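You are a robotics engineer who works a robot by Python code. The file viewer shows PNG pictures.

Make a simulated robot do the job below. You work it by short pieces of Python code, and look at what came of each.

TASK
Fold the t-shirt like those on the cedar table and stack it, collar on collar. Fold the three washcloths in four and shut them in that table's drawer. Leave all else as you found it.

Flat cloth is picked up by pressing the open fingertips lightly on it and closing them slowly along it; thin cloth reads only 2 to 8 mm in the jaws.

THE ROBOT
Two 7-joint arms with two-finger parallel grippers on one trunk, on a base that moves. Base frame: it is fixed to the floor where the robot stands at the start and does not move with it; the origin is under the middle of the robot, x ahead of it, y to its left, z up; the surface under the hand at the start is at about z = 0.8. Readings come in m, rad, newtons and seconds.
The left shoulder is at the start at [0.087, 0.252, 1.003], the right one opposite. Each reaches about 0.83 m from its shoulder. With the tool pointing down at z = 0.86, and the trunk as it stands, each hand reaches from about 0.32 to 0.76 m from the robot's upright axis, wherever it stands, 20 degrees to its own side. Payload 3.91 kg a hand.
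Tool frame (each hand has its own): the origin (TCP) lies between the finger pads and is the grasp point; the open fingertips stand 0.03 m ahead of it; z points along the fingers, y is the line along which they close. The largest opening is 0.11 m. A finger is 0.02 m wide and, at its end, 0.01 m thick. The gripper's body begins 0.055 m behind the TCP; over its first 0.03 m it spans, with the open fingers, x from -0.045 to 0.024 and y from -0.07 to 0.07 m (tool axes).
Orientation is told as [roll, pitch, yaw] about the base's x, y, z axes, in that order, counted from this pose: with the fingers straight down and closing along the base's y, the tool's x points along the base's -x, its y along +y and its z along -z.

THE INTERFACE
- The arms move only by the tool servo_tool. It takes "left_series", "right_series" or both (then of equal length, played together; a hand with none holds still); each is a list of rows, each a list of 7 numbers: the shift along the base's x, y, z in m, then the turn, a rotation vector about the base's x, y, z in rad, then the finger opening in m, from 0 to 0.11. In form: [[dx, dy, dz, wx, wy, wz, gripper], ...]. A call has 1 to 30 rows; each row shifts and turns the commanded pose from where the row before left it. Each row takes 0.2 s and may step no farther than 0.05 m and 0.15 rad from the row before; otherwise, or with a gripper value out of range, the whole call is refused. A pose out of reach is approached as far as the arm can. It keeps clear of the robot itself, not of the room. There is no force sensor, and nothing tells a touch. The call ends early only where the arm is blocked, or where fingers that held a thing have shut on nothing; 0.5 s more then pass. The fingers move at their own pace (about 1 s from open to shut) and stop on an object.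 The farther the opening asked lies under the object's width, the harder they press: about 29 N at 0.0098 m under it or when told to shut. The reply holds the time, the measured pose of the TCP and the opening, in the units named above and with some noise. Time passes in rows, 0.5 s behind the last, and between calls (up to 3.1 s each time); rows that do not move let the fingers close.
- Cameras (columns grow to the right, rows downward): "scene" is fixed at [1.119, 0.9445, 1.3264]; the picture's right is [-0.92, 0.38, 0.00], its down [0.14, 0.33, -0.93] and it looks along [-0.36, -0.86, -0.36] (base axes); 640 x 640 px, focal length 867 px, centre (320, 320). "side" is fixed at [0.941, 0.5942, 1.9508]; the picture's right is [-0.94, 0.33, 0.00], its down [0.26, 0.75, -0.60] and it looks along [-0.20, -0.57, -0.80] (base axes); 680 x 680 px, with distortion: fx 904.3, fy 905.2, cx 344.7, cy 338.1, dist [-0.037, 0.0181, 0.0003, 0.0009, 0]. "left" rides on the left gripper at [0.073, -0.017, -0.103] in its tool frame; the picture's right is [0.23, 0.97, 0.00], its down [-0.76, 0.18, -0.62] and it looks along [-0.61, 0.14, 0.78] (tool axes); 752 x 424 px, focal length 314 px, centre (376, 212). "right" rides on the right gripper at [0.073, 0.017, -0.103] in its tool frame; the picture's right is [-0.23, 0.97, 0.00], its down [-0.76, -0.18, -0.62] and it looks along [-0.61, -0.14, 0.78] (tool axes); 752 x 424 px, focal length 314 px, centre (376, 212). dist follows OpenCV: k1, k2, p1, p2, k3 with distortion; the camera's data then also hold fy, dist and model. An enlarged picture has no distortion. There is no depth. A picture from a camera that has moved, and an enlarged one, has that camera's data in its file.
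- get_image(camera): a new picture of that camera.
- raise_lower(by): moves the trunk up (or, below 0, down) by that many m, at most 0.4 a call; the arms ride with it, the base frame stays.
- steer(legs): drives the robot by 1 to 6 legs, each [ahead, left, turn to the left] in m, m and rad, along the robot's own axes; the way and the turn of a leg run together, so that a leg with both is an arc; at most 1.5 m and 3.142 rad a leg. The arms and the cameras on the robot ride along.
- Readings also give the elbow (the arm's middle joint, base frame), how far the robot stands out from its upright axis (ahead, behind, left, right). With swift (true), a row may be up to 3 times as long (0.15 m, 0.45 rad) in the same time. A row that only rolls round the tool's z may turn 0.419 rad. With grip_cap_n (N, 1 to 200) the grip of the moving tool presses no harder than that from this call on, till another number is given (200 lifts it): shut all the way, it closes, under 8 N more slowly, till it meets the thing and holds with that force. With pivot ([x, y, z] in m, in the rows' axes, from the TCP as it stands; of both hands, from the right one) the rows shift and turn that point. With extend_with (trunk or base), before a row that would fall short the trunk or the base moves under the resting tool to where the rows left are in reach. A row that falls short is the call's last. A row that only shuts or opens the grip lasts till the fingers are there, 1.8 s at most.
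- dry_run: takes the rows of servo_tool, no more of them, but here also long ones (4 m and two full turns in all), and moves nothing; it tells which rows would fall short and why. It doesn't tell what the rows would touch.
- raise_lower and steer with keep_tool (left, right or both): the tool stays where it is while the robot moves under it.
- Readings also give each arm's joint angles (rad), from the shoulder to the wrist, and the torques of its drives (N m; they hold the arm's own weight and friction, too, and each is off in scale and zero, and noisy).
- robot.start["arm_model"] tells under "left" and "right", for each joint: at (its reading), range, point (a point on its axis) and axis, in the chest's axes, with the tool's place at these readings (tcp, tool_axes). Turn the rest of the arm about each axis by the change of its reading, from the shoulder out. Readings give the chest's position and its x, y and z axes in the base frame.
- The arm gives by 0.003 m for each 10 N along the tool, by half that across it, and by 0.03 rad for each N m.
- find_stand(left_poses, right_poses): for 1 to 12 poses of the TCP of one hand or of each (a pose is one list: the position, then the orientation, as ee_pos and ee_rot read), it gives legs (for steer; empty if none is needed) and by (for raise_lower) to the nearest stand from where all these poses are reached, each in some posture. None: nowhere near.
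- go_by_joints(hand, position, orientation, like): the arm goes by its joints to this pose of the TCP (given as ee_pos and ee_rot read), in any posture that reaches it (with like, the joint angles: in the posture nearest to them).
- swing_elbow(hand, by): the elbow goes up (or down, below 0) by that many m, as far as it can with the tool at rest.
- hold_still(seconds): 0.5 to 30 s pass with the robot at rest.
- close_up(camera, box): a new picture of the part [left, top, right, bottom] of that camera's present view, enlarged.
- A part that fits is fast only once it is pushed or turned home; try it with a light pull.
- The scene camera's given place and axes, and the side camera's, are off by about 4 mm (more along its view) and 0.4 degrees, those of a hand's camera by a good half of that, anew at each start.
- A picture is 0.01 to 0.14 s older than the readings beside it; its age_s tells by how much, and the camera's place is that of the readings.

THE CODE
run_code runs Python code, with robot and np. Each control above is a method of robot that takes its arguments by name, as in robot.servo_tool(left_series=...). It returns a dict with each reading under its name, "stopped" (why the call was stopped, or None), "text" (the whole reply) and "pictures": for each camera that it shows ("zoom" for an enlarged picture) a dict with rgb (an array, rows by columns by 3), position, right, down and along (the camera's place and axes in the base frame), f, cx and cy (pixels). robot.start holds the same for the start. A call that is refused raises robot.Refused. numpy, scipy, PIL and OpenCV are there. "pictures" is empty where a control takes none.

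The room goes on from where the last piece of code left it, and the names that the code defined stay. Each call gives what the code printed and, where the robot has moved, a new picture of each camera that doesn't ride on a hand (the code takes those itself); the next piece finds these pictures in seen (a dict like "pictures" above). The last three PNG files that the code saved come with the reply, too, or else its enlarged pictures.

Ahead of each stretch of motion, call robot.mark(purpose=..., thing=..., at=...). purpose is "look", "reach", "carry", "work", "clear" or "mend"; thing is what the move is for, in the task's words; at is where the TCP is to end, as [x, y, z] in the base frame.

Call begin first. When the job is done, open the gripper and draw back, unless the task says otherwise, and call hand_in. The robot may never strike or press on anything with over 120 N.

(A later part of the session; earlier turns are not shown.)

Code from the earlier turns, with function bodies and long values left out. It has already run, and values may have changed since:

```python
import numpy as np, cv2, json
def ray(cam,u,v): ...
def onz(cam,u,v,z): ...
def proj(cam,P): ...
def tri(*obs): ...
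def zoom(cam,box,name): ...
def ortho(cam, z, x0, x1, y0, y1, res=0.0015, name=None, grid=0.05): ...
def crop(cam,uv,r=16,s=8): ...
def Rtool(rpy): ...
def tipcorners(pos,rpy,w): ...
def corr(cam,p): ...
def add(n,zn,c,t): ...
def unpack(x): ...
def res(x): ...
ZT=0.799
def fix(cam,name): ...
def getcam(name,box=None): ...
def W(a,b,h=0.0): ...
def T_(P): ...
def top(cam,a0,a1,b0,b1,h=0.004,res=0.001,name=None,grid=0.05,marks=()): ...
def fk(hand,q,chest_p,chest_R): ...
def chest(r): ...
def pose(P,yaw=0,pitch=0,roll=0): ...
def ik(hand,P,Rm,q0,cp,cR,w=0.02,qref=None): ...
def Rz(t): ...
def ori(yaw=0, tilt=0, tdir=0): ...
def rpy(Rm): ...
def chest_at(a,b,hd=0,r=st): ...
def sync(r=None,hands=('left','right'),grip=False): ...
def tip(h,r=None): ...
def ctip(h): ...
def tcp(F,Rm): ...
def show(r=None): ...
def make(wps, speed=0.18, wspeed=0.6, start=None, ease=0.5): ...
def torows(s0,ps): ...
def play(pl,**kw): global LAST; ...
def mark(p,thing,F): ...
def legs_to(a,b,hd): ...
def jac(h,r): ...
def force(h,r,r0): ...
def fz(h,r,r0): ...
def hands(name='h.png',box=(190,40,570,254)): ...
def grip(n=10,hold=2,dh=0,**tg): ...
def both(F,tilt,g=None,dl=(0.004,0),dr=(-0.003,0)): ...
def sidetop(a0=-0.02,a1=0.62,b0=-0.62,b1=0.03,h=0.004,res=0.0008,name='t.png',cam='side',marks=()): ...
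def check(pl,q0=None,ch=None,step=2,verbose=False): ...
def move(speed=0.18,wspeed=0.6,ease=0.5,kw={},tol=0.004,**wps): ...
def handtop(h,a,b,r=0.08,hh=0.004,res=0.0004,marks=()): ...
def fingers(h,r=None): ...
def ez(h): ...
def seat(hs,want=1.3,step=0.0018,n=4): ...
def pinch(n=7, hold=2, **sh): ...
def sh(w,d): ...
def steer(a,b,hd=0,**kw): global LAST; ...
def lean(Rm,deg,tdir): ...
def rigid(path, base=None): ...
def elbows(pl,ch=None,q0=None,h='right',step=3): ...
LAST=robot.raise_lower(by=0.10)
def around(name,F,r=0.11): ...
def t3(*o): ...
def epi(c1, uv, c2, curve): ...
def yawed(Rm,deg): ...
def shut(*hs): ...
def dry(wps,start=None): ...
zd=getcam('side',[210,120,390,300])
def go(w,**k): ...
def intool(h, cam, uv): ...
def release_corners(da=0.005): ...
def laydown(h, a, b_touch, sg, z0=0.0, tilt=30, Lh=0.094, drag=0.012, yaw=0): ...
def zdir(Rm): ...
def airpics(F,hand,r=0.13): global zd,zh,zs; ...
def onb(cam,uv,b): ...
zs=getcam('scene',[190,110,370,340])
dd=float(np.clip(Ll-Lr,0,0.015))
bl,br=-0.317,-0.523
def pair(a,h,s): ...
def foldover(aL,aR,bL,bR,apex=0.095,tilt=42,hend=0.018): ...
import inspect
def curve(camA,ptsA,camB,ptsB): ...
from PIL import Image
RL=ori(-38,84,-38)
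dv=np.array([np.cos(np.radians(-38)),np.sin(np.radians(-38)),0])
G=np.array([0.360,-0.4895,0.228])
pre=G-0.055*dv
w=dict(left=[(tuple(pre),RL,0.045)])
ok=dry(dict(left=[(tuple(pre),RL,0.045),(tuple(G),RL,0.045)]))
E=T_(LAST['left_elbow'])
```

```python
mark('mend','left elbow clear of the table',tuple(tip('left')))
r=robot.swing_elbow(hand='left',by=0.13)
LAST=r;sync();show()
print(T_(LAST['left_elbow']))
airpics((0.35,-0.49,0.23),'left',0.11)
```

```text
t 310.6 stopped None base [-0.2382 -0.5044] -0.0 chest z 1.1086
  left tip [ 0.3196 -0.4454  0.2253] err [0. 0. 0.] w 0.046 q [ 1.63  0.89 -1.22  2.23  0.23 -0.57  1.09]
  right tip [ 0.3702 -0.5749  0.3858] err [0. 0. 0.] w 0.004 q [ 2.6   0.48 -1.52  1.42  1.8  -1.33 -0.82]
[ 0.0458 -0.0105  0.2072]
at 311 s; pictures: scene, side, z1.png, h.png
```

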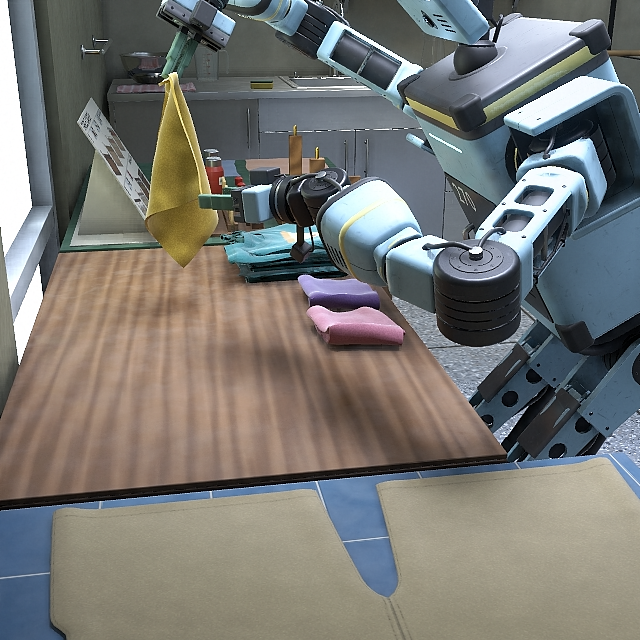

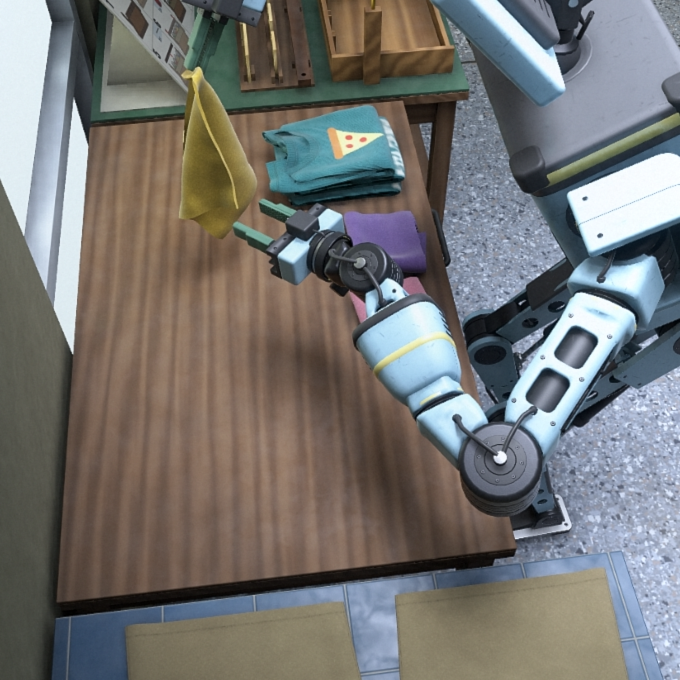

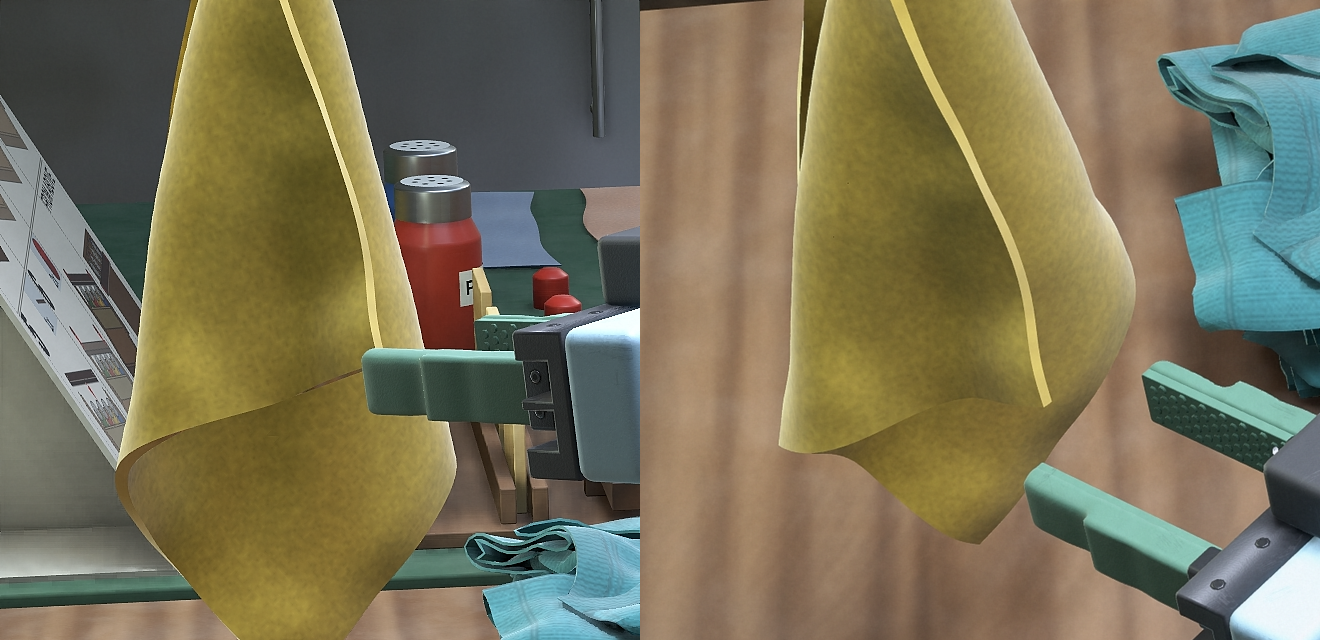

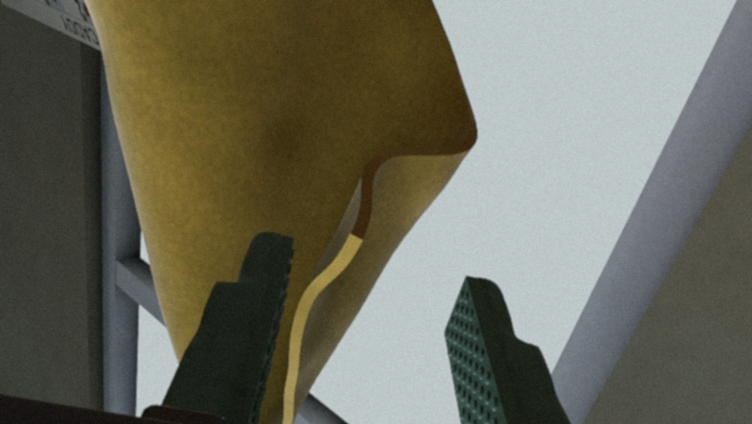

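```python
t3((zd,407,406),(zh,357,237))
curve(zh,[(357,237),(366,200),(368,175)],zd,[(407,406),(370,400),(330,398),(290,408),(240,432)])
curve(zh,[(357,237),(340,262),(315,290),(300,330)],zd,[(407,406),(395,360),(388,310),(375,255),(350,200)])
print(tip('left'), np.round(rpy(tcp('left')[1]),3) if False else '')
```

```text
[ 0.3334 -0.4659  0.2209] [0.0026, 0.0026]
(357, 237) [ 0.3426 -0.4707  0.2228] 0.0001 [372. 400.]
(366, 200) [ 0.3563 -0.4815  0.2151] 0.0002 [330. 398.]
(368, 175) [ 0.3609 -0.4871  0.2085] 0.0002 [317. 401.]
(357, 237) [ 0.3334 -0.4659  0.2209] 0.0052 [407. 406.]
(340, 262) [ 0.3322 -0.4666  0.2283] 0.0001 [404. 394.]
(315, 290) [ 0.334  -0.4764  0.2429] 0.0002 [392. 339.]
(300, 330) [ 0.3346 -0.4803  0.2605] 0.0002 [383. 290.]
[ 0.3196 -0.4454  0.2253]
at 311 s; pictures: none, as the robot has not moved
```

```python
def raypt(cam,u,v,near):
    o=np.array(cam['position']); d=ray(cam,u,v)
    if isinstance(d,tuple): o,d=d
    d=d/np.linalg.norm(d)
    P=W(*near); return T_(o+d*np.dot(P-o,d))
off=np.array([0.004,0.004,0.001])
for (u,v),n in [((357,237),(0.3345,-0.470,0.2195)),((366,200),(0.350,-0.482,0.213)),((368,175),(0.3609,-0.4871,0.2085)),((315,290),(0.334,-0.4764,0.2429))]:
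    p=raypt(zh,u,v,np.array(n)+off); q=p-tip('left')
    print(np.round(p,4),'along',round(q@dv,4),'lat',round(q@np.array([-dv[1],dv[0],0]),4),'up',round(q[2],4))
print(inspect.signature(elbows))
```

```text
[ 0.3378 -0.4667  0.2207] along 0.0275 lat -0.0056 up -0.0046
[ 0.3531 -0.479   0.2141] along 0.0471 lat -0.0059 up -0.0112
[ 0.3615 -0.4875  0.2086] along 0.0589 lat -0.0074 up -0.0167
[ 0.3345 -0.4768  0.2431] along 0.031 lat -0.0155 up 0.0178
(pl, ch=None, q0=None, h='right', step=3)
at 311 s; pictures: none, as the robot has not moved
```

```python
lat=np.array([-dv[1],dv[0],0])
G=tip('left')+0.051*dv-0.008*lat+np.array([0,0,0.004])
print(G)
mark('reach','yellow washcloth corner',tuple(G))
move(left=[(tuple(G),RL,0.04)],speed=0.08)
shut('left')
show(); print(T_(LAST['left_elbow']))
airpics((0.35,-0.49,0.23),'left',0.11)
```

```text
[ 0.3549 -0.4831  0.2293]
t 312.9 stopped None base [-0.2382 -0.5044] -0.0 chest z 1.1086
  left tip [ 0.3555 -0.4829  0.2291] err [ 0.6  0.  -0.1] w 0.0029 q [ 1.64  0.69 -1.2   2.12  0.16 -0.76  1.09]
  right tip [ 0.3704 -0.5751  0.3857] err [ 0.1 -0.2 -0.1] w 0.004 q [ 2.6   0.48 -1.52  1.42  1.8  -1.33 -0.82]
[ 0.0862 -0.0628  0.1881]
at 313 s; pictures: scene, side, z1.png, h.png
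```

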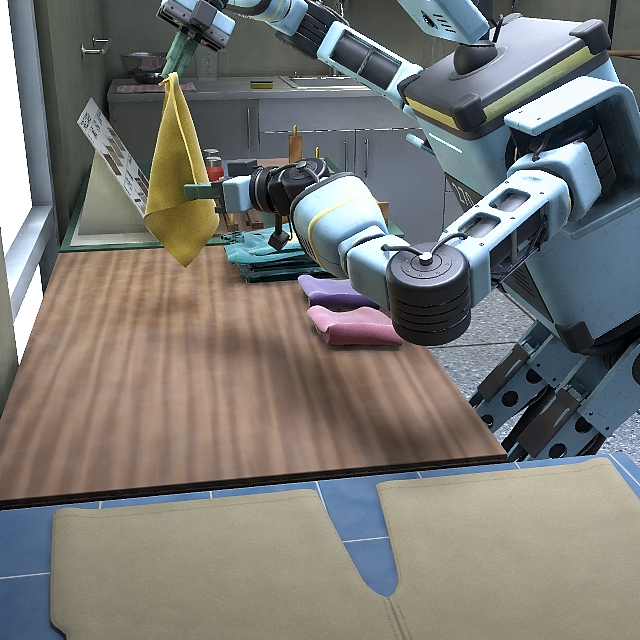

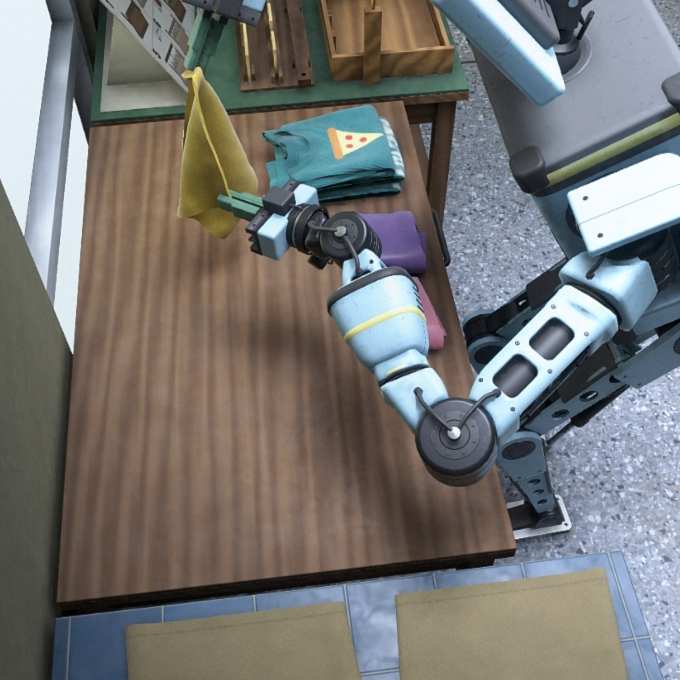

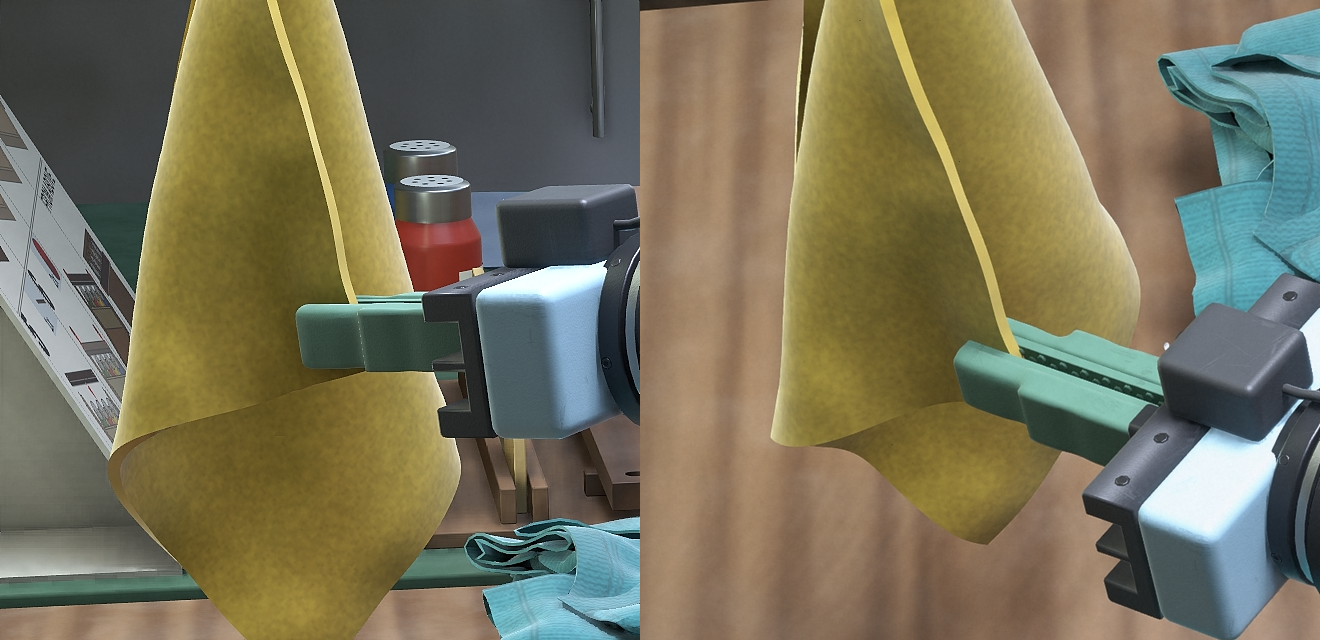

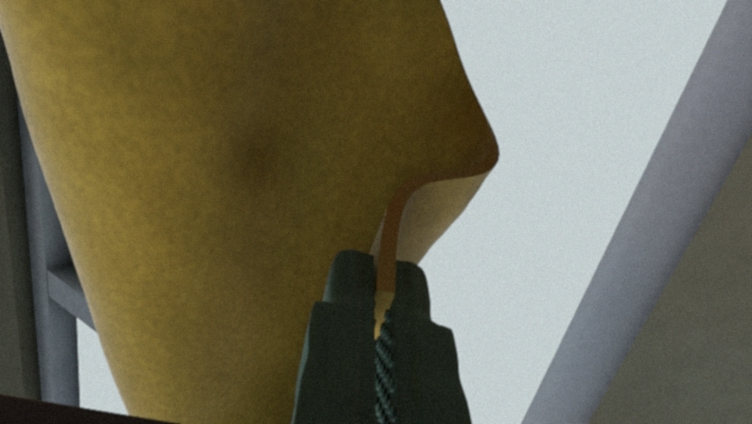

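```python
w=dict(left=[((0.29,-0.395,0.275),ori(-66,42,-66),0.0),((0.235,-0.318,0.265),ori(-90),0.0)],
       right=[((0.295,-0.545,0.33),ori(97,17,40),0.0),((0.23,-0.522,0.25),ori(90),0.0)])
print(dry(w))
pl=make(w,speed=0.15,wspeed=0.6)
print(len(pl['left']) if hasattr(pl['left'],'__len__') else pl.keys())
for h in ('left','right'):
    print(h, elbows(pl,h=h))
```

```text
every row is in reach
True
17
left [[ 0.0856 -0.0574  0.1977]
 [ 0.0728 -0.0194  0.2773]
 [ 0.0697 -0.0152  0.3057]
 [ 0.0792 -0.0276  0.334 ]
 [ 0.0888 -0.0453  0.3627]
 [ 0.0956 -0.061   0.3811]
 [ 0.0952 -0.0618  0.3843]]
right [[ 0.1019 -0.884   0.4495]
 [ 0.1043 -0.8729  0.4543]
 [ 0.1088 -0.8592  0.4561]
 [ 0.115  -0.8443  0.4541]
 [ 0.123  -0.8284  0.4474]
 [ 0.1315 -0.8139  0.4364]
 [ 0.1333 -0.8128  0.433 ]]
at 313 s; pictures: scene, side
```

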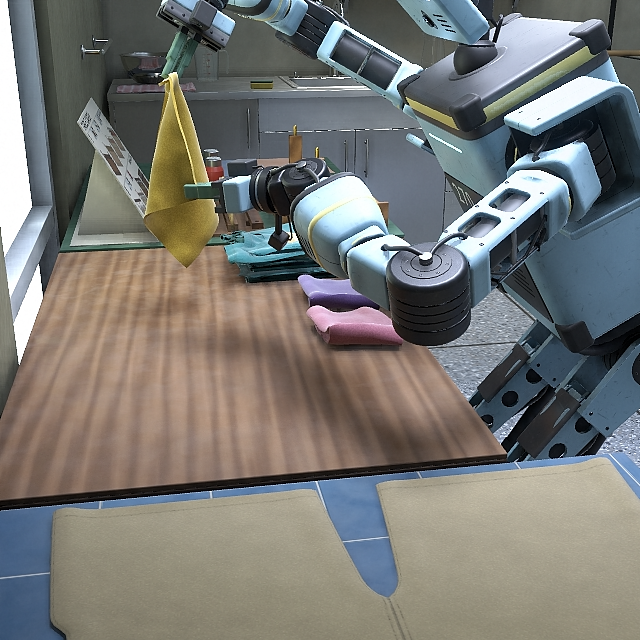

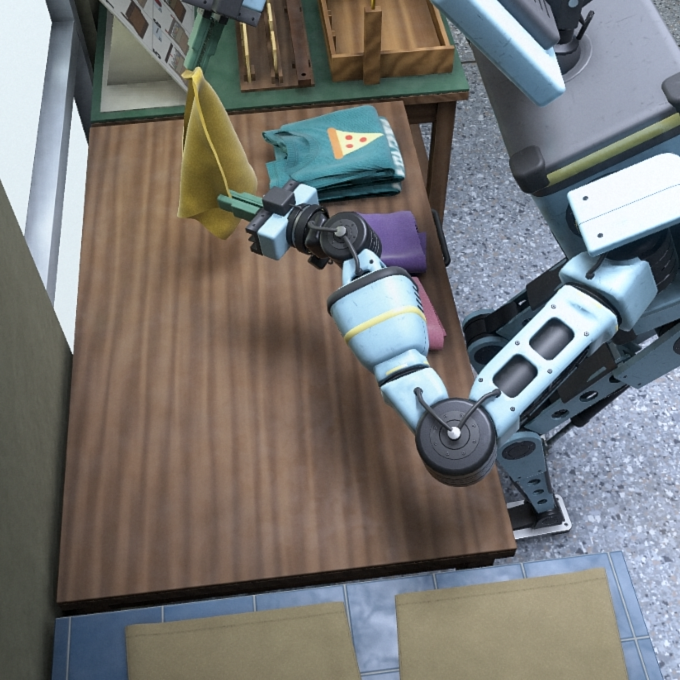

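```python
mark('work','spread the yellow washcloth',(0.235,-0.318,0.265))
move(**w,speed=0.15)
show(); print(T_(LAST['left_elbow']),T_(LAST['right_elbow']))
airpics((0.235,-0.42,0.15),'left',0.2)
hands()
```

```text
t 316.9 stopped None base [-0.2382 -0.5044] -0.0 chest z 1.1087
  left tip [ 0.235  -0.3171  0.2651] err [-0.1  0.8  0.1] w 0.0029 q [ 2.51  0.7  -1.56  1.8   1.94 -1.78 -0.43]
  right tip [ 0.2299 -0.5214  0.2499] err [-0.1  0.7 -0.1] w 0.004 q [ 2.57  0.26 -1.67  1.59  2.03 -1.59 -0.26]
[ 0.0824 -0.0587  0.412 ] [ 0.1255 -0.8113  0.45  ]
at 318 s; pictures: scene, side, z1.png, h.png
```

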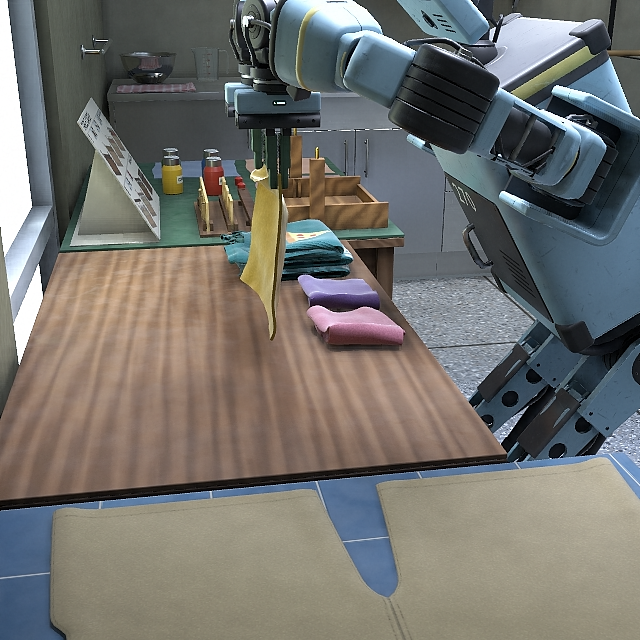

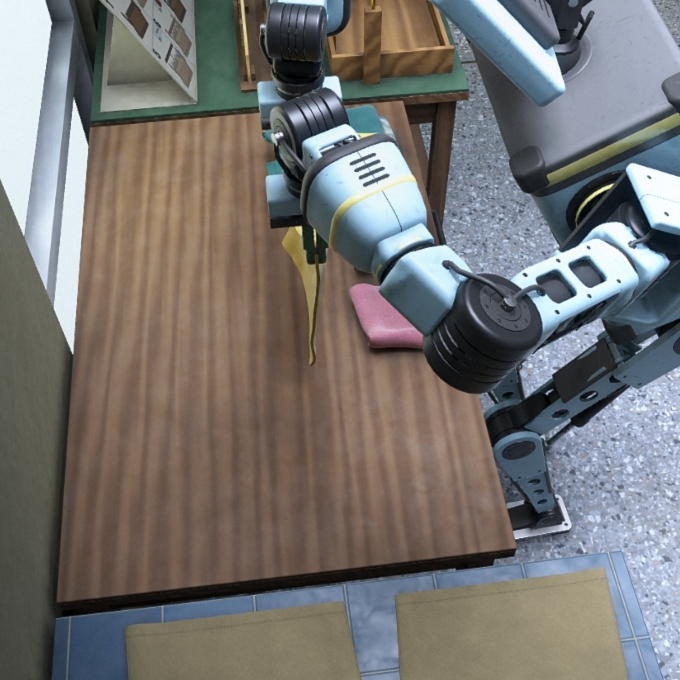

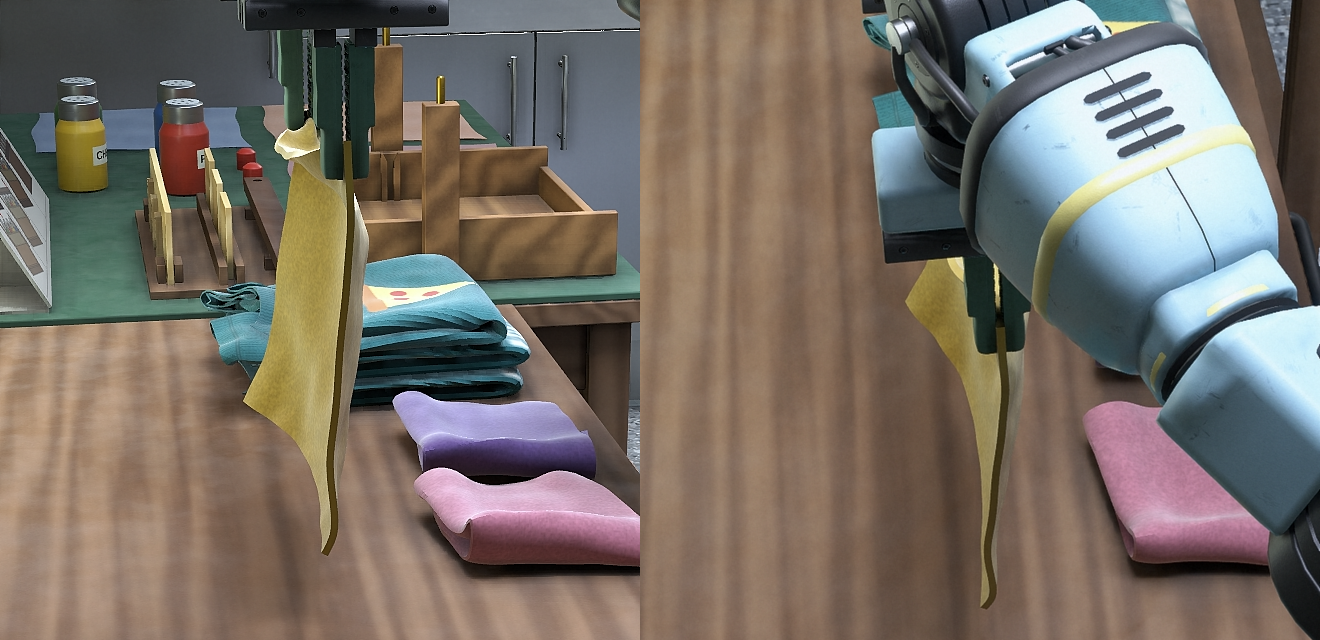

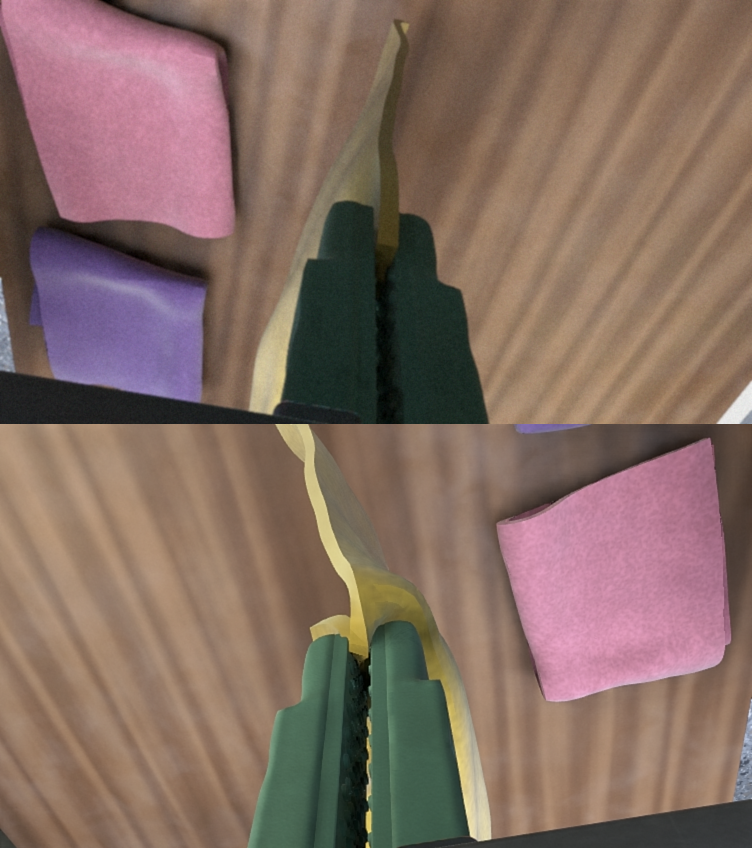

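```python
t3((zs,326,553),(zd,347,607))
t3((zs,244,402),(zd,266,301))
import dis
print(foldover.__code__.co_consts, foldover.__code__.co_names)
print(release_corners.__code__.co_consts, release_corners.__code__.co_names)
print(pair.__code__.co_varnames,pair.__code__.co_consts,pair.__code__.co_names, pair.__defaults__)
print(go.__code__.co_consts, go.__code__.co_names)
print(bl,br,dd)
print(pair(0.3,0.1,20))
```

```text
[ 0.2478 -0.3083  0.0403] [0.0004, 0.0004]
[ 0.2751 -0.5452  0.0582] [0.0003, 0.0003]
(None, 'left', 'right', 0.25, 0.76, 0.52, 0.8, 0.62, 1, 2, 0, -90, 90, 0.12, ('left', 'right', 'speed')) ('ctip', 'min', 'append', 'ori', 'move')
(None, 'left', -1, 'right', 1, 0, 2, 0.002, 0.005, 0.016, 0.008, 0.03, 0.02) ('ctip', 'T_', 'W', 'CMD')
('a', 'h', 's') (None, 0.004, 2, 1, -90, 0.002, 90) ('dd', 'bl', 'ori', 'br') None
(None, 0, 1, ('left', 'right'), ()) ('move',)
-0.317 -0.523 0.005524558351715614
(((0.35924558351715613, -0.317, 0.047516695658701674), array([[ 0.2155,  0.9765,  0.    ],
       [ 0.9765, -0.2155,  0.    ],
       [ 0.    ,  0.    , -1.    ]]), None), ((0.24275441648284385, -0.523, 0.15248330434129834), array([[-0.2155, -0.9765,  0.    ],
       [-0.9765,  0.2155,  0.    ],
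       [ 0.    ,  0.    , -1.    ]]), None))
at 318 s; pictures: none, as the robot has not moved
```

```python
bl,br,dd=-0.312,-0.527,0.021
Lh=0.2145
def pair(a,h,s,t=0):
    return (((a+0.004+dd/2*s,bl,h+dd/2*(1-s)),ori(-90,t*0.5,180),None),((a-0.002-dd/2*s,br,h-dd/2*(1-s)),ori(90,t,180),None))
p0=pair(0.197,Lh+0.014,0,16)
print(dry(dict(left=[p0[0]],right=[p0[1]])))
mark('work','lay the yellow washcloth flat',(0.415,-0.42,0.022))
go([p0],speed=0.1)
show()
airpics((0.2,-0.42,0.12),'left',0.17)
hands()
```

```text
every row is in reach
True
t 319.1 stopped None base [-0.2382 -0.5044] -0.0 chest z 1.1081
  left tip [ 0.2013 -0.3126  0.2394] err [-0.  -0.6  0.4] w 0.0029 q [ 2.48  0.74 -1.59  1.86  2.04 -1.78 -0.4 ]
  right tip [ 0.1951 -0.5262  0.2184] err [0.4 0.7 0.4] w 0.004 q [ 2.45  0.26 -1.65  1.55  2.19 -1.67 -0.27]
at 320 s; pictures: scene, side, z1.png, h.png
```

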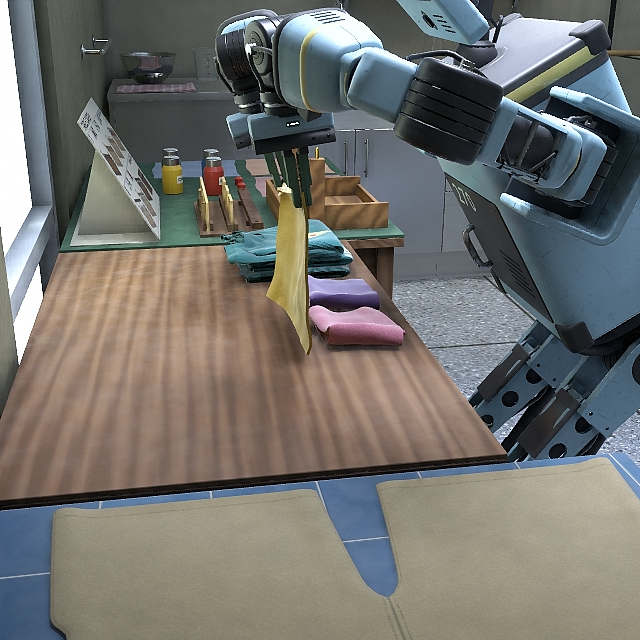

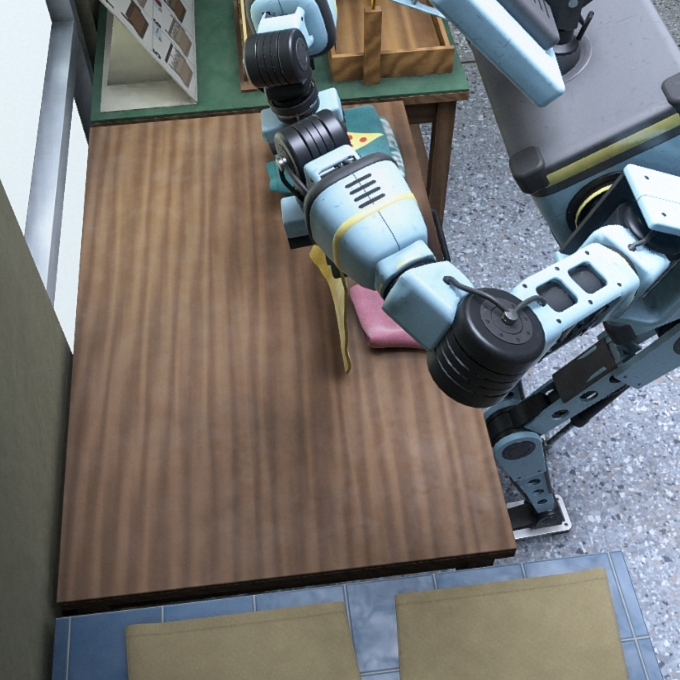

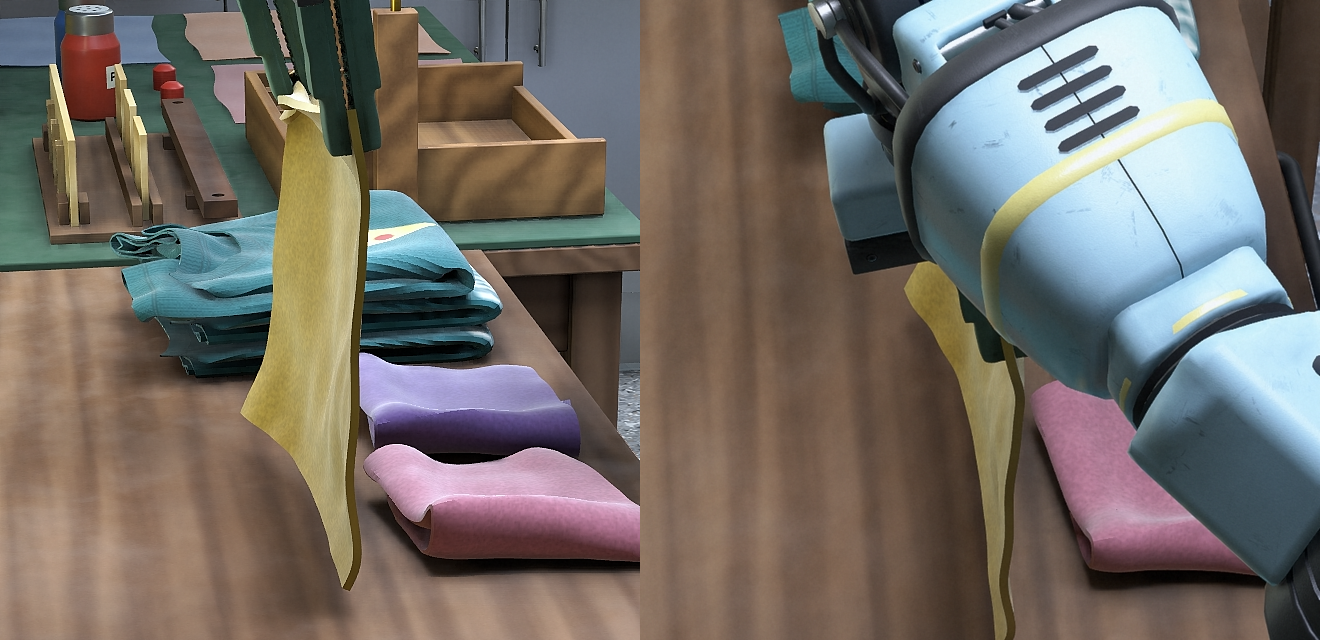

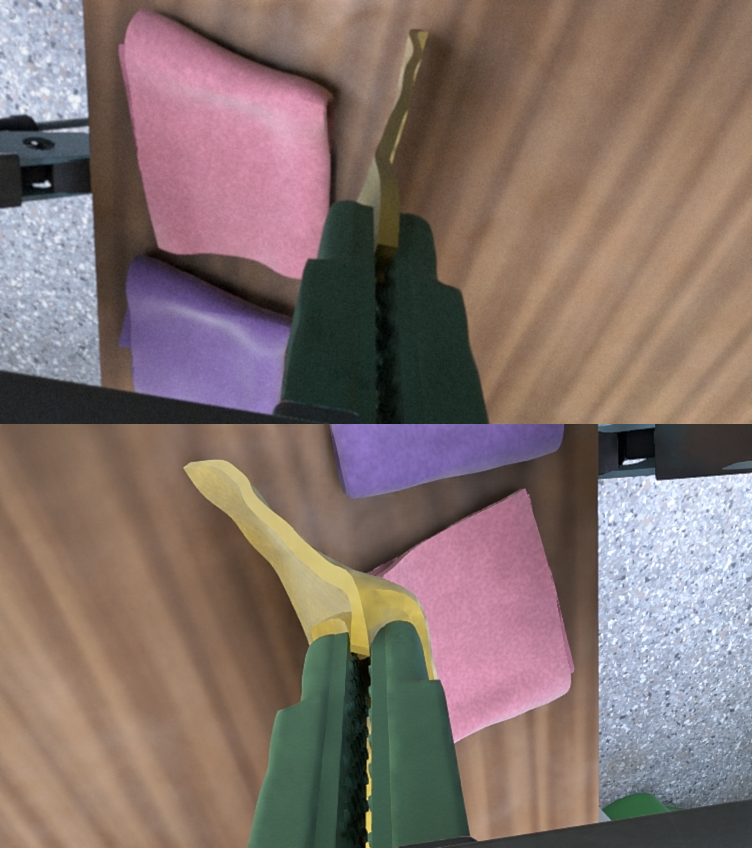

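```python
t3((zs,241,413),(zd,265,290))
curve(zs,[(241,413),(265,432),(290,452),(310,490),(325,535)],zd,[(265,290),(295,330),(318,375),(333,440),(345,530),(355,639)])
curve(zs,[(241,413),(255,380),(268,340),(274,280)],zd,[(265,290),(278,264),(300,262)])
```

```text
[ 0.2293 -0.5448  0.0266] [0.0, 0.0]
(241, 413) [ 0.2293 -0.5448  0.0266] 0.0001 [265. 290.]
(265, 432) [ 0.2179 -0.5222  0.0221] 0.0004 [290. 324.]
(290, 452) [ 0.2081 -0.4894  0.0211] 0.0 [314. 368.]
(310, 490) [ 0.2034 -0.4422  0.0157] 0.0001 [333. 440.]
(325, 535) [ 0.2039 -0.3836  0.0125] 0.0 [345. 530.]
(241, 413) [ 0.2293 -0.5448  0.0266] 0.0001 [265. 290.]
(255, 380) [ 0.2208 -0.5448  0.0465] 0.0 [279. 264.]
(268, 340) [ 0.2167 -0.5127  0.081 ] 0.0001 [291. 263.]
(274, 280) [ 0.2185 -0.4674  0.1298] 0.0001 [294. 263.]
at 320 s; pictures: none, as the robot has not moved
```

```python
ps=[pair(0.218,Lh-0.006,0,16),pair(0.25,Lh-0.018,0.1,16),pair(0.29,Lh-0.048,0.3,16)]
print(dry(dict(left=[p[0] for p in ps],right=[p[1] for p in ps])))
go(ps,speed=0.10)
show()
airpics((0.24,-0.44,0.08),'left',0.16)
hands()
```

```text
every row is in reach
True
t 323.5 stopped None base [-0.2382 -0.5044] -0.0 chest z 1.1081
  left tip [ 0.2981 -0.3121  0.1742] err [ 0.7 -0.4  0.3] w 0.0029 q [ 2.34  0.6  -1.66  1.52  1.87 -1.72 -0.65]
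  right tip [ 0.2852 -0.5262  0.1593] err [0.5 0.7 0.1] w 0.004 q [ 2.33  0.13 -1.74  1.17  2.08 -1.69 -0.55]
at 324 s; pictures: scene, side, z1.png, h.png
```

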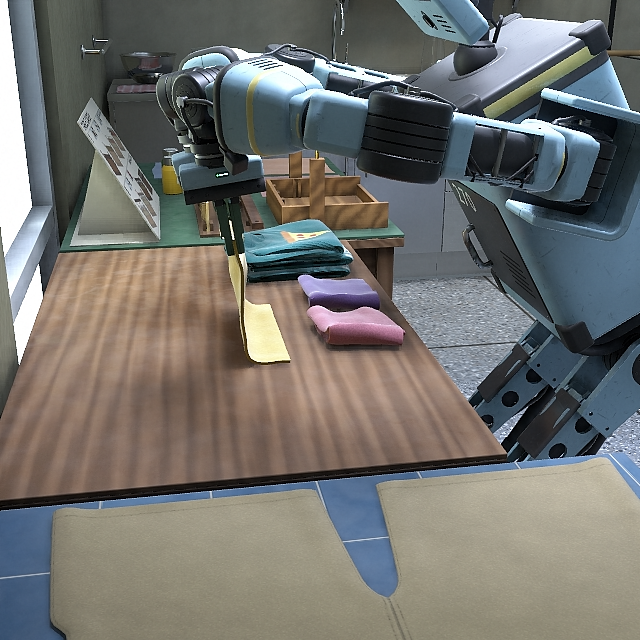

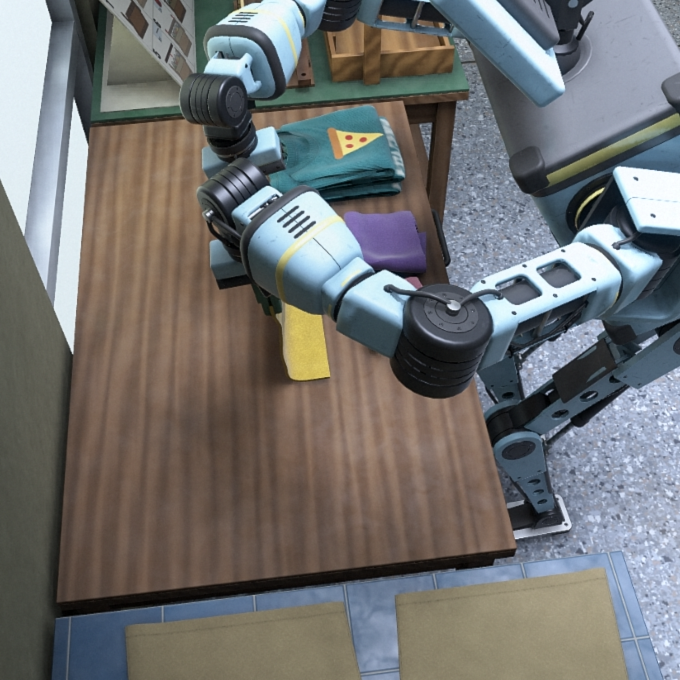

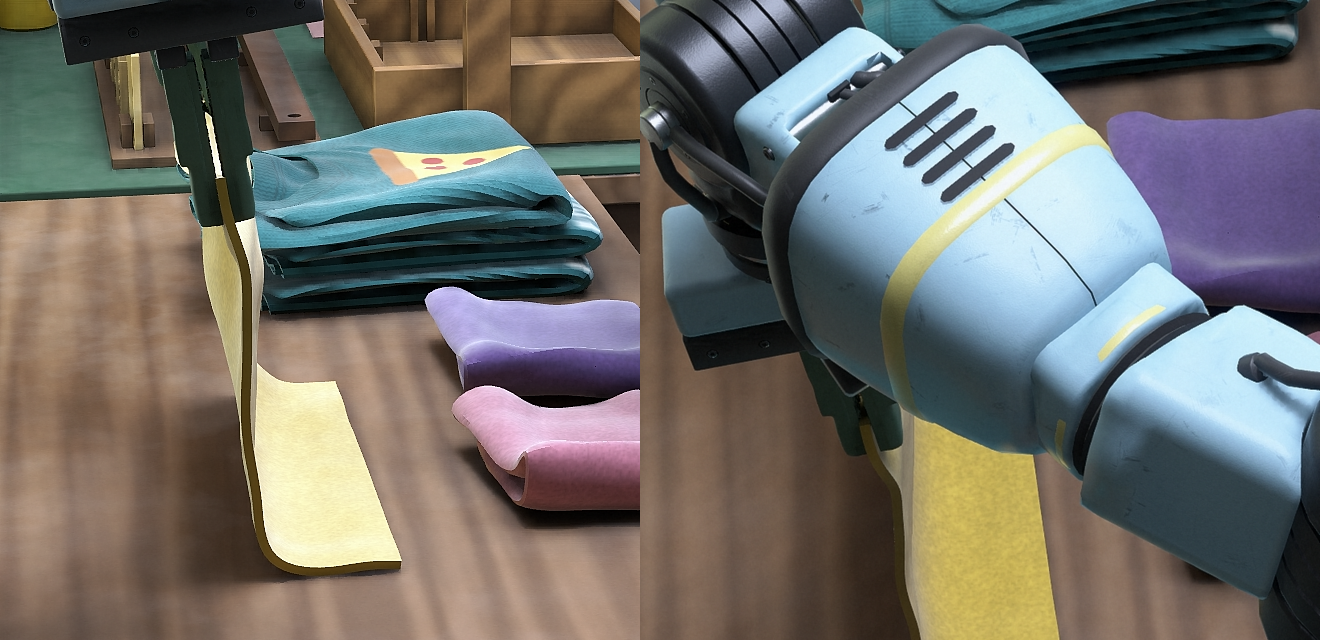

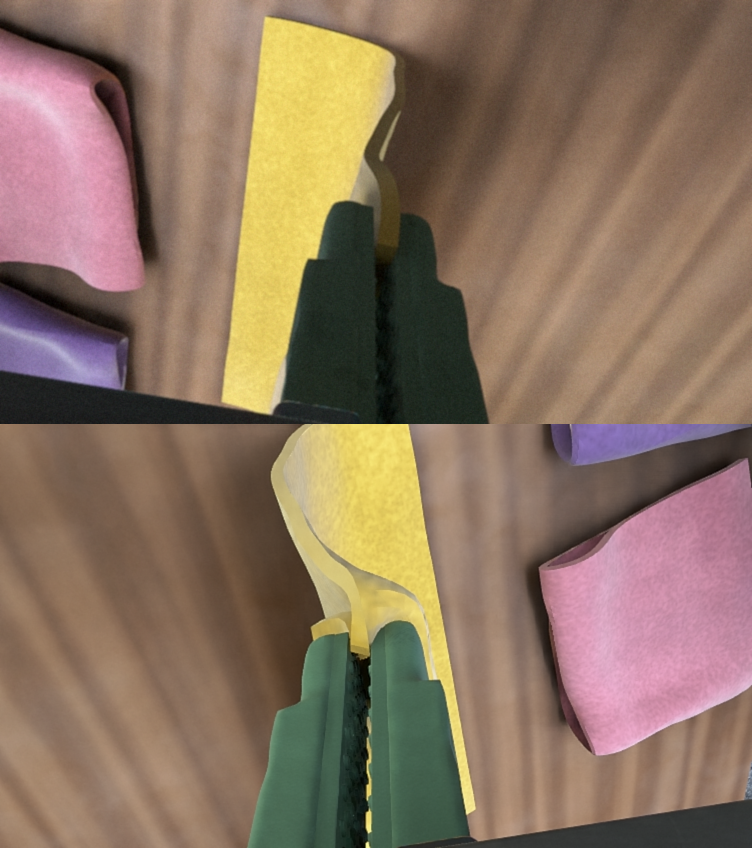

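```python
print(T_(onz(zs,401,562,ZT+0.004)) if np.linalg.norm(onz(zs,401,562,ZT+0.004))>0.7 else onz(zs,401,562,ZT+0.004))
print(onz(zs,401,562,0.004),onz(zs,336,381,0.004))
hl=getcam('left',(190,40,570,254)); hr=getcam('right',(190,40,570,254))
print(hl['rgb'].shape)
print(onz(hl,266,17,0.004),onz(hl,223,401,0.004),onz(hr,476,812-424,0.004))
import dis
dis.dis(foldover)
```

```text
[ 0.2193 -0.3104  0.004 ]
[ 0.0648 -1.855   0.004 ] [-0.0725 -2.4692  0.004 ]
(424, 752, 3)
[ 0.4857 -0.2943  0.004 ] [ 0.2996 -1.1657  0.004 ] [0.6304 0.6775 0.004 ]
  2           RESUME                   0

  3           LOAD_GLOBAL              1 (ctip + NULL)
              LOAD_CONST               1 ('left')
              CALL                     1
              LOAD_GLOBAL              1 (ctip + NULL)
              LOAD_CONST               2 ('right')
              CALL                     1
              STORE_FAST_STORE_FAST  135 (R0_, L0)
              BUILD_LIST               0
              STORE_FAST               9 (wl)
              BUILD_LIST               0
              STORE_FAST              10 (wr)

  4           LOAD_CONST               3 (0.25)
              LOAD_FAST                4 (apex)
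              LOAD_CONST               4 (0.76)
              BINARY_OP                5 (*)
              BUILD_TUPLE              2
              LOAD_CONST               5 (0.52)
              LOAD_FAST                4 (apex)
              BUILD_TUPLE              2
              LOAD_CONST               6 (0.8)
              LOAD_FAST                4 (apex)
              LOAD_CONST               7 (0.62)
              BINARY_OP                5 (*)
              BUILD_TUPLE              2
              LOAD_CONST               8 (1)
              LOAD_FAST                6 (hend)
              BUILD_TUPLE              2
              BUILD_TUPLE              4
              GET_ITER
      L1:     FOR_ITER               146 (to L2)
              UNPACK_SEQUENCE          2
              STORE_FAST_STORE_FAST  188 (s, hh)

  5           LOAD_GLOBAL              3 (min + NULL)
              LOAD_CONST               8 (1)
              LOAD_FAST               11 (s)
              LOAD_CONST               9 (2)
              BINARY_OP                5 (*)
              CALL                     2
              STORE_FAST              13 (u)

  6           LOAD_FAST                9 (wl)
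              LOAD_ATTR                5 (append + NULL|self)
              LOAD_FAST                7 (L0)
              LOAD_CONST              10 (0)
              BINARY_SUBSCR
              LOAD_FAST_LOAD_FAST      7 (aL, L0)
              LOAD_CONST              10 (0)
              BINARY_SUBSCR
              BINARY_OP               10 (-)
              LOAD_FAST               11 (s)
              BINARY_OP                5 (*)
              BINARY_OP                0 (+)
              LOAD_FAST                7 (L0)
              LOAD_CONST               8 (1)
              BINARY_SUBSCR
              LOAD_FAST_LOAD_FAST     39 (bL, L0)
              LOAD_CONST               8 (1)
              BINARY_SUBSCR
              BINARY_OP               10 (-)
              LOAD_FAST               13 (u)
              BINARY_OP                5 (*)
              BINARY_OP                0 (+)
              LOAD_FAST               12 (hh)
              BUILD_TUPLE              3
              LOAD_GLOBAL              7 (ori + NULL)
              LOAD_CONST              11 (-90)
              LOAD_FAST_LOAD_FAST     91 (tilt, s)
              BINARY_OP                5 (*)
              CALL                     2
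              LOAD_CONST               0 (None)
              BUILD_TUPLE              3
              CALL                     1
              POP_TOP
              LOAD_FAST               10 (wr)
              LOAD_ATTR                5 (append + NULL|self)
              LOAD_FAST                8 (R0_)
              LOAD_CONST              10 (0)
              BINARY_SUBSCR
              LOAD_FAST_LOAD_FAST     24 (aR, R0_)
              LOAD_CONST              10 (0)
              BINARY_SUBSCR
              BINARY_OP               10 (-)
              LOAD_FAST               11 (s)
              BINARY_OP                5 (*)
              BINARY_OP                0 (+)
              LOAD_FAST                8 (R0_)
              LOAD_CONST               8 (1)
              BINARY_SUBSCR
              LOAD_FAST_LOAD_FAST     56 (bR, R0_)
              LOAD_CONST               8 (1)
              BINARY_SUBSCR
              BINARY_OP               10 (-)
              LOAD_FAST               13 (u)
              BINARY_OP                5 (*)
              BINARY_OP                0 (+)
              LOAD_FAST               12 (hh)
              BUILD_TUPLE              3
              LOAD_GLOBAL              7 (ori + NULL)
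              LOAD_CONST              12 (90)
              LOAD_FAST_LOAD_FAST     91 (tilt, s)
              BINARY_OP                5 (*)
              CALL                     2
              LOAD_CONST               0 (None)
              BUILD_TUPLE              3
              CALL                     1
              POP_TOP
              JUMP_BACKWARD          148 (to L1)

  4   L2:     END_FOR
              POP_TOP

  7           LOAD_GLOBAL              9 (move + NULL)
              LOAD_FAST_LOAD_FAST    154 (wl, wr)
              LOAD_CONST              13 (0.12)
              LOAD_CONST              14 (('left', 'right', 'speed'))
              CALL_KW                  3
              POP_TOP
              RETURN_CONST             0 (None)
at 324 s; pictures: 480_zoom.png, 481_zoom.png
```

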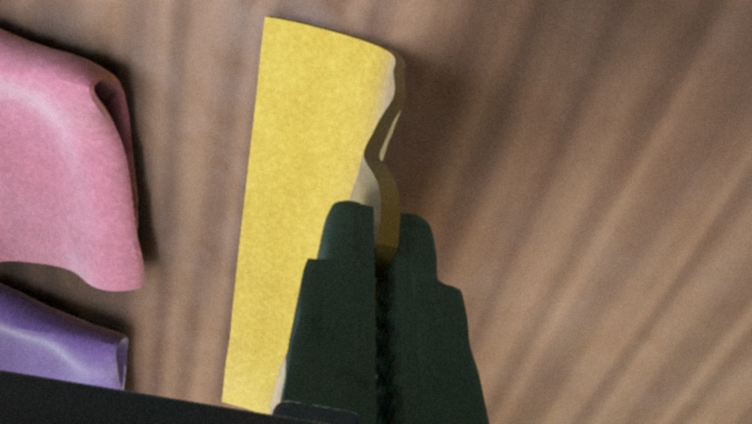

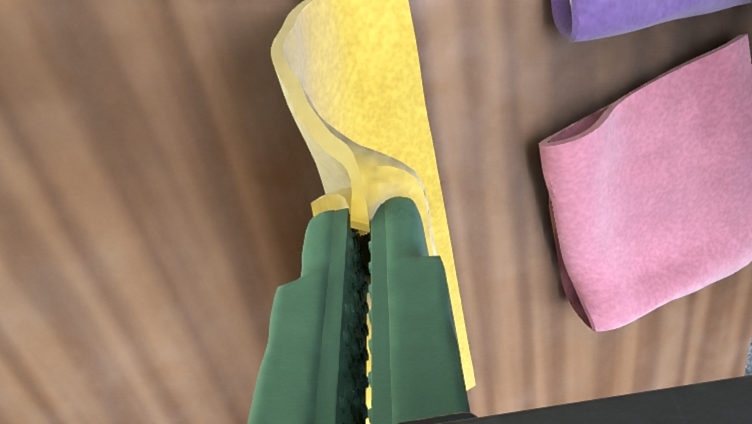

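```python
def flat(cam,u,v,h=0.004): return np.round(T_(onz(cam,u,v,ZT+h)),4)
print(flat(zs,401,562),flat(zs,336,381))
print(flat(hl,266,17),flat(hl,223,401))
print(flat(hr,476,387))
hr2=getcam('right'); Image.fromarray(hr2['rgb']).save('hr.png')
```

```text
[ 0.2193 -0.3104  0.004 ] [ 0.2187 -0.5596  0.004 ]
[ 0.2269 -0.307   0.004 ] [ 0.2286 -0.5521  0.004 ]
[ 0.2163 -0.3119  0.004 ]
at 324 s; pictures: hr.png
```

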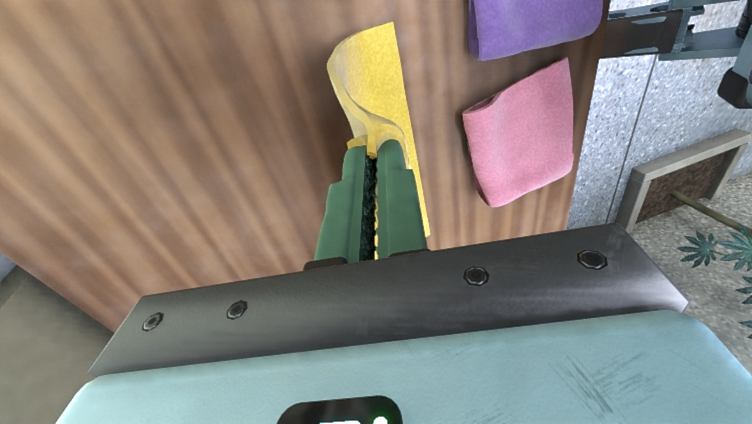

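```python
print(flat(hr2,394,22))
wl=[((0.355,-0.316,0.104),ori(-90),None),((0.320,-0.320,0.090),ori(-90,15,0),None),((0.283,-0.320,0.058),ori(-90,30,0),None),((0.257,-0.320,0.018),ori(-90,42,0),None)]
wr=[((0.345,-0.533,0.084),ori(90),None),((0.316,-0.538,0.073),ori(90,15,0),None),((0.288,-0.538,0.048),ori(90,30,0),None),((0.268,-0.538,0.018),ori(90,42,0),None)]
w=dict(left=wl,right=wr)
print(dry(w))
pl=make(w,speed=0.11)
for h in ('left','right'): print(h, elbows(pl,h=h))
```

```text
[ 0.2166 -0.5581  0.004 ]
every row is in reach
True
left [[ 0.1192 -0.09    0.364 ]
 [ 0.1319 -0.1066  0.3428]
 [ 0.1184 -0.0793  0.3321]
 [ 0.0863 -0.0325  0.3037]
 [ 0.0735 -0.0221  0.2583]
 [ 0.0736 -0.0225  0.2561]]
right [[ 0.1595 -0.771   0.367 ]
 [ 0.1636 -0.7659  0.3442]
 [ 0.1601 -0.8042  0.3445]
 [ 0.156  -0.8334  0.3313]
 [ 0.1596 -0.8242  0.2973]
 [ 0.16   -0.8223  0.2953]]
at 324 s; pictures: scene, side
```

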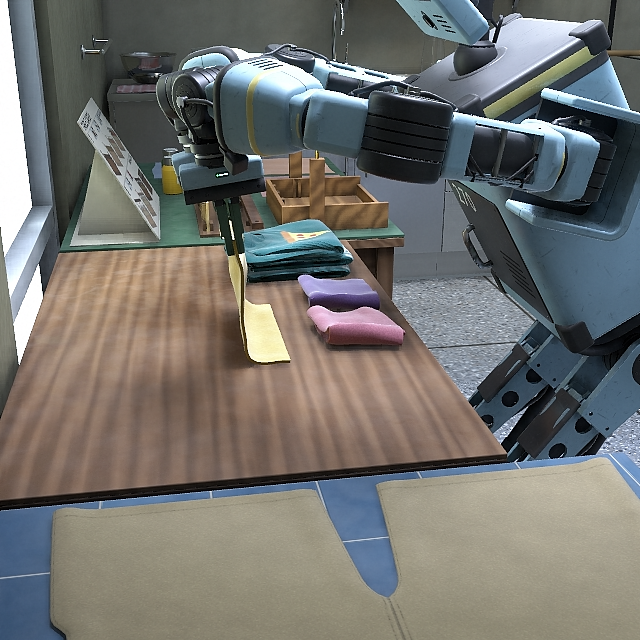

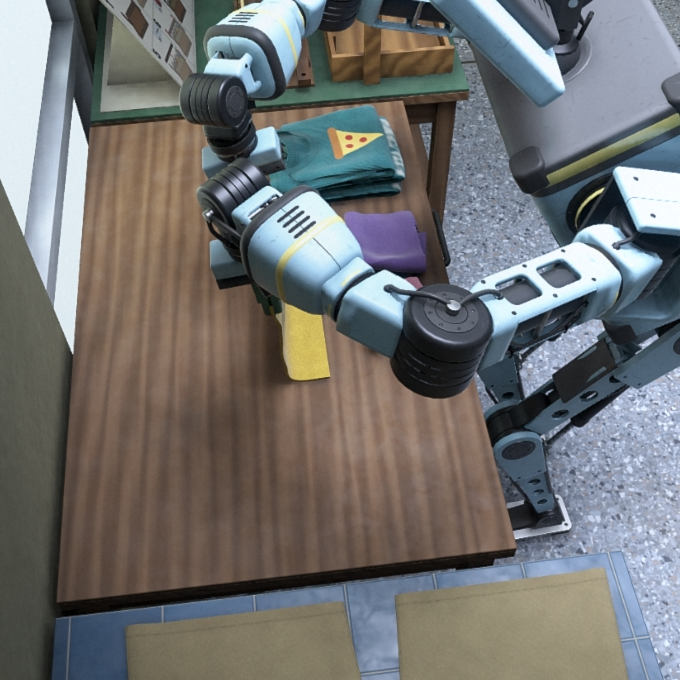

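```python
wl[-1]=((0.257,-0.320,0.018),ori(-90,36,0),None); wr[-1]=((0.268,-0.538,0.018),ori(90,36,0),None)
wl[-2]=((0.283,-0.320,0.058),ori(-90,27,0),None); wr[-2]=((0.288,-0.538,0.048),ori(90,27,0),None)
mark('work','first fold of the yellow washcloth',(0.257,-0.32,0.018))
move(left=wl,right=wr,speed=0.11)
show()
airpics((0.26,-0.43,0.03),'left',0.16)
hands()
```

```text
t 327.2 stopped None base [-0.2382 -0.5044] -0.0 chest z 1.1086
  left tip [ 0.258  -0.3212  0.0197] err [ 0.5 -1.3  1.5] w 0.0029 q [ 2.08  0.81 -1.94  2.29  0.65 -1.32  0.12]
  right tip [ 0.2677 -0.537   0.0177] err [ 0.1  0.9 -0.2] w 0.0038 q [ 2.32  0.21 -2.13  2.02  0.9  -1.22  0.48]
at 327 s; pictures: scene, side, z1.png, h.png
```

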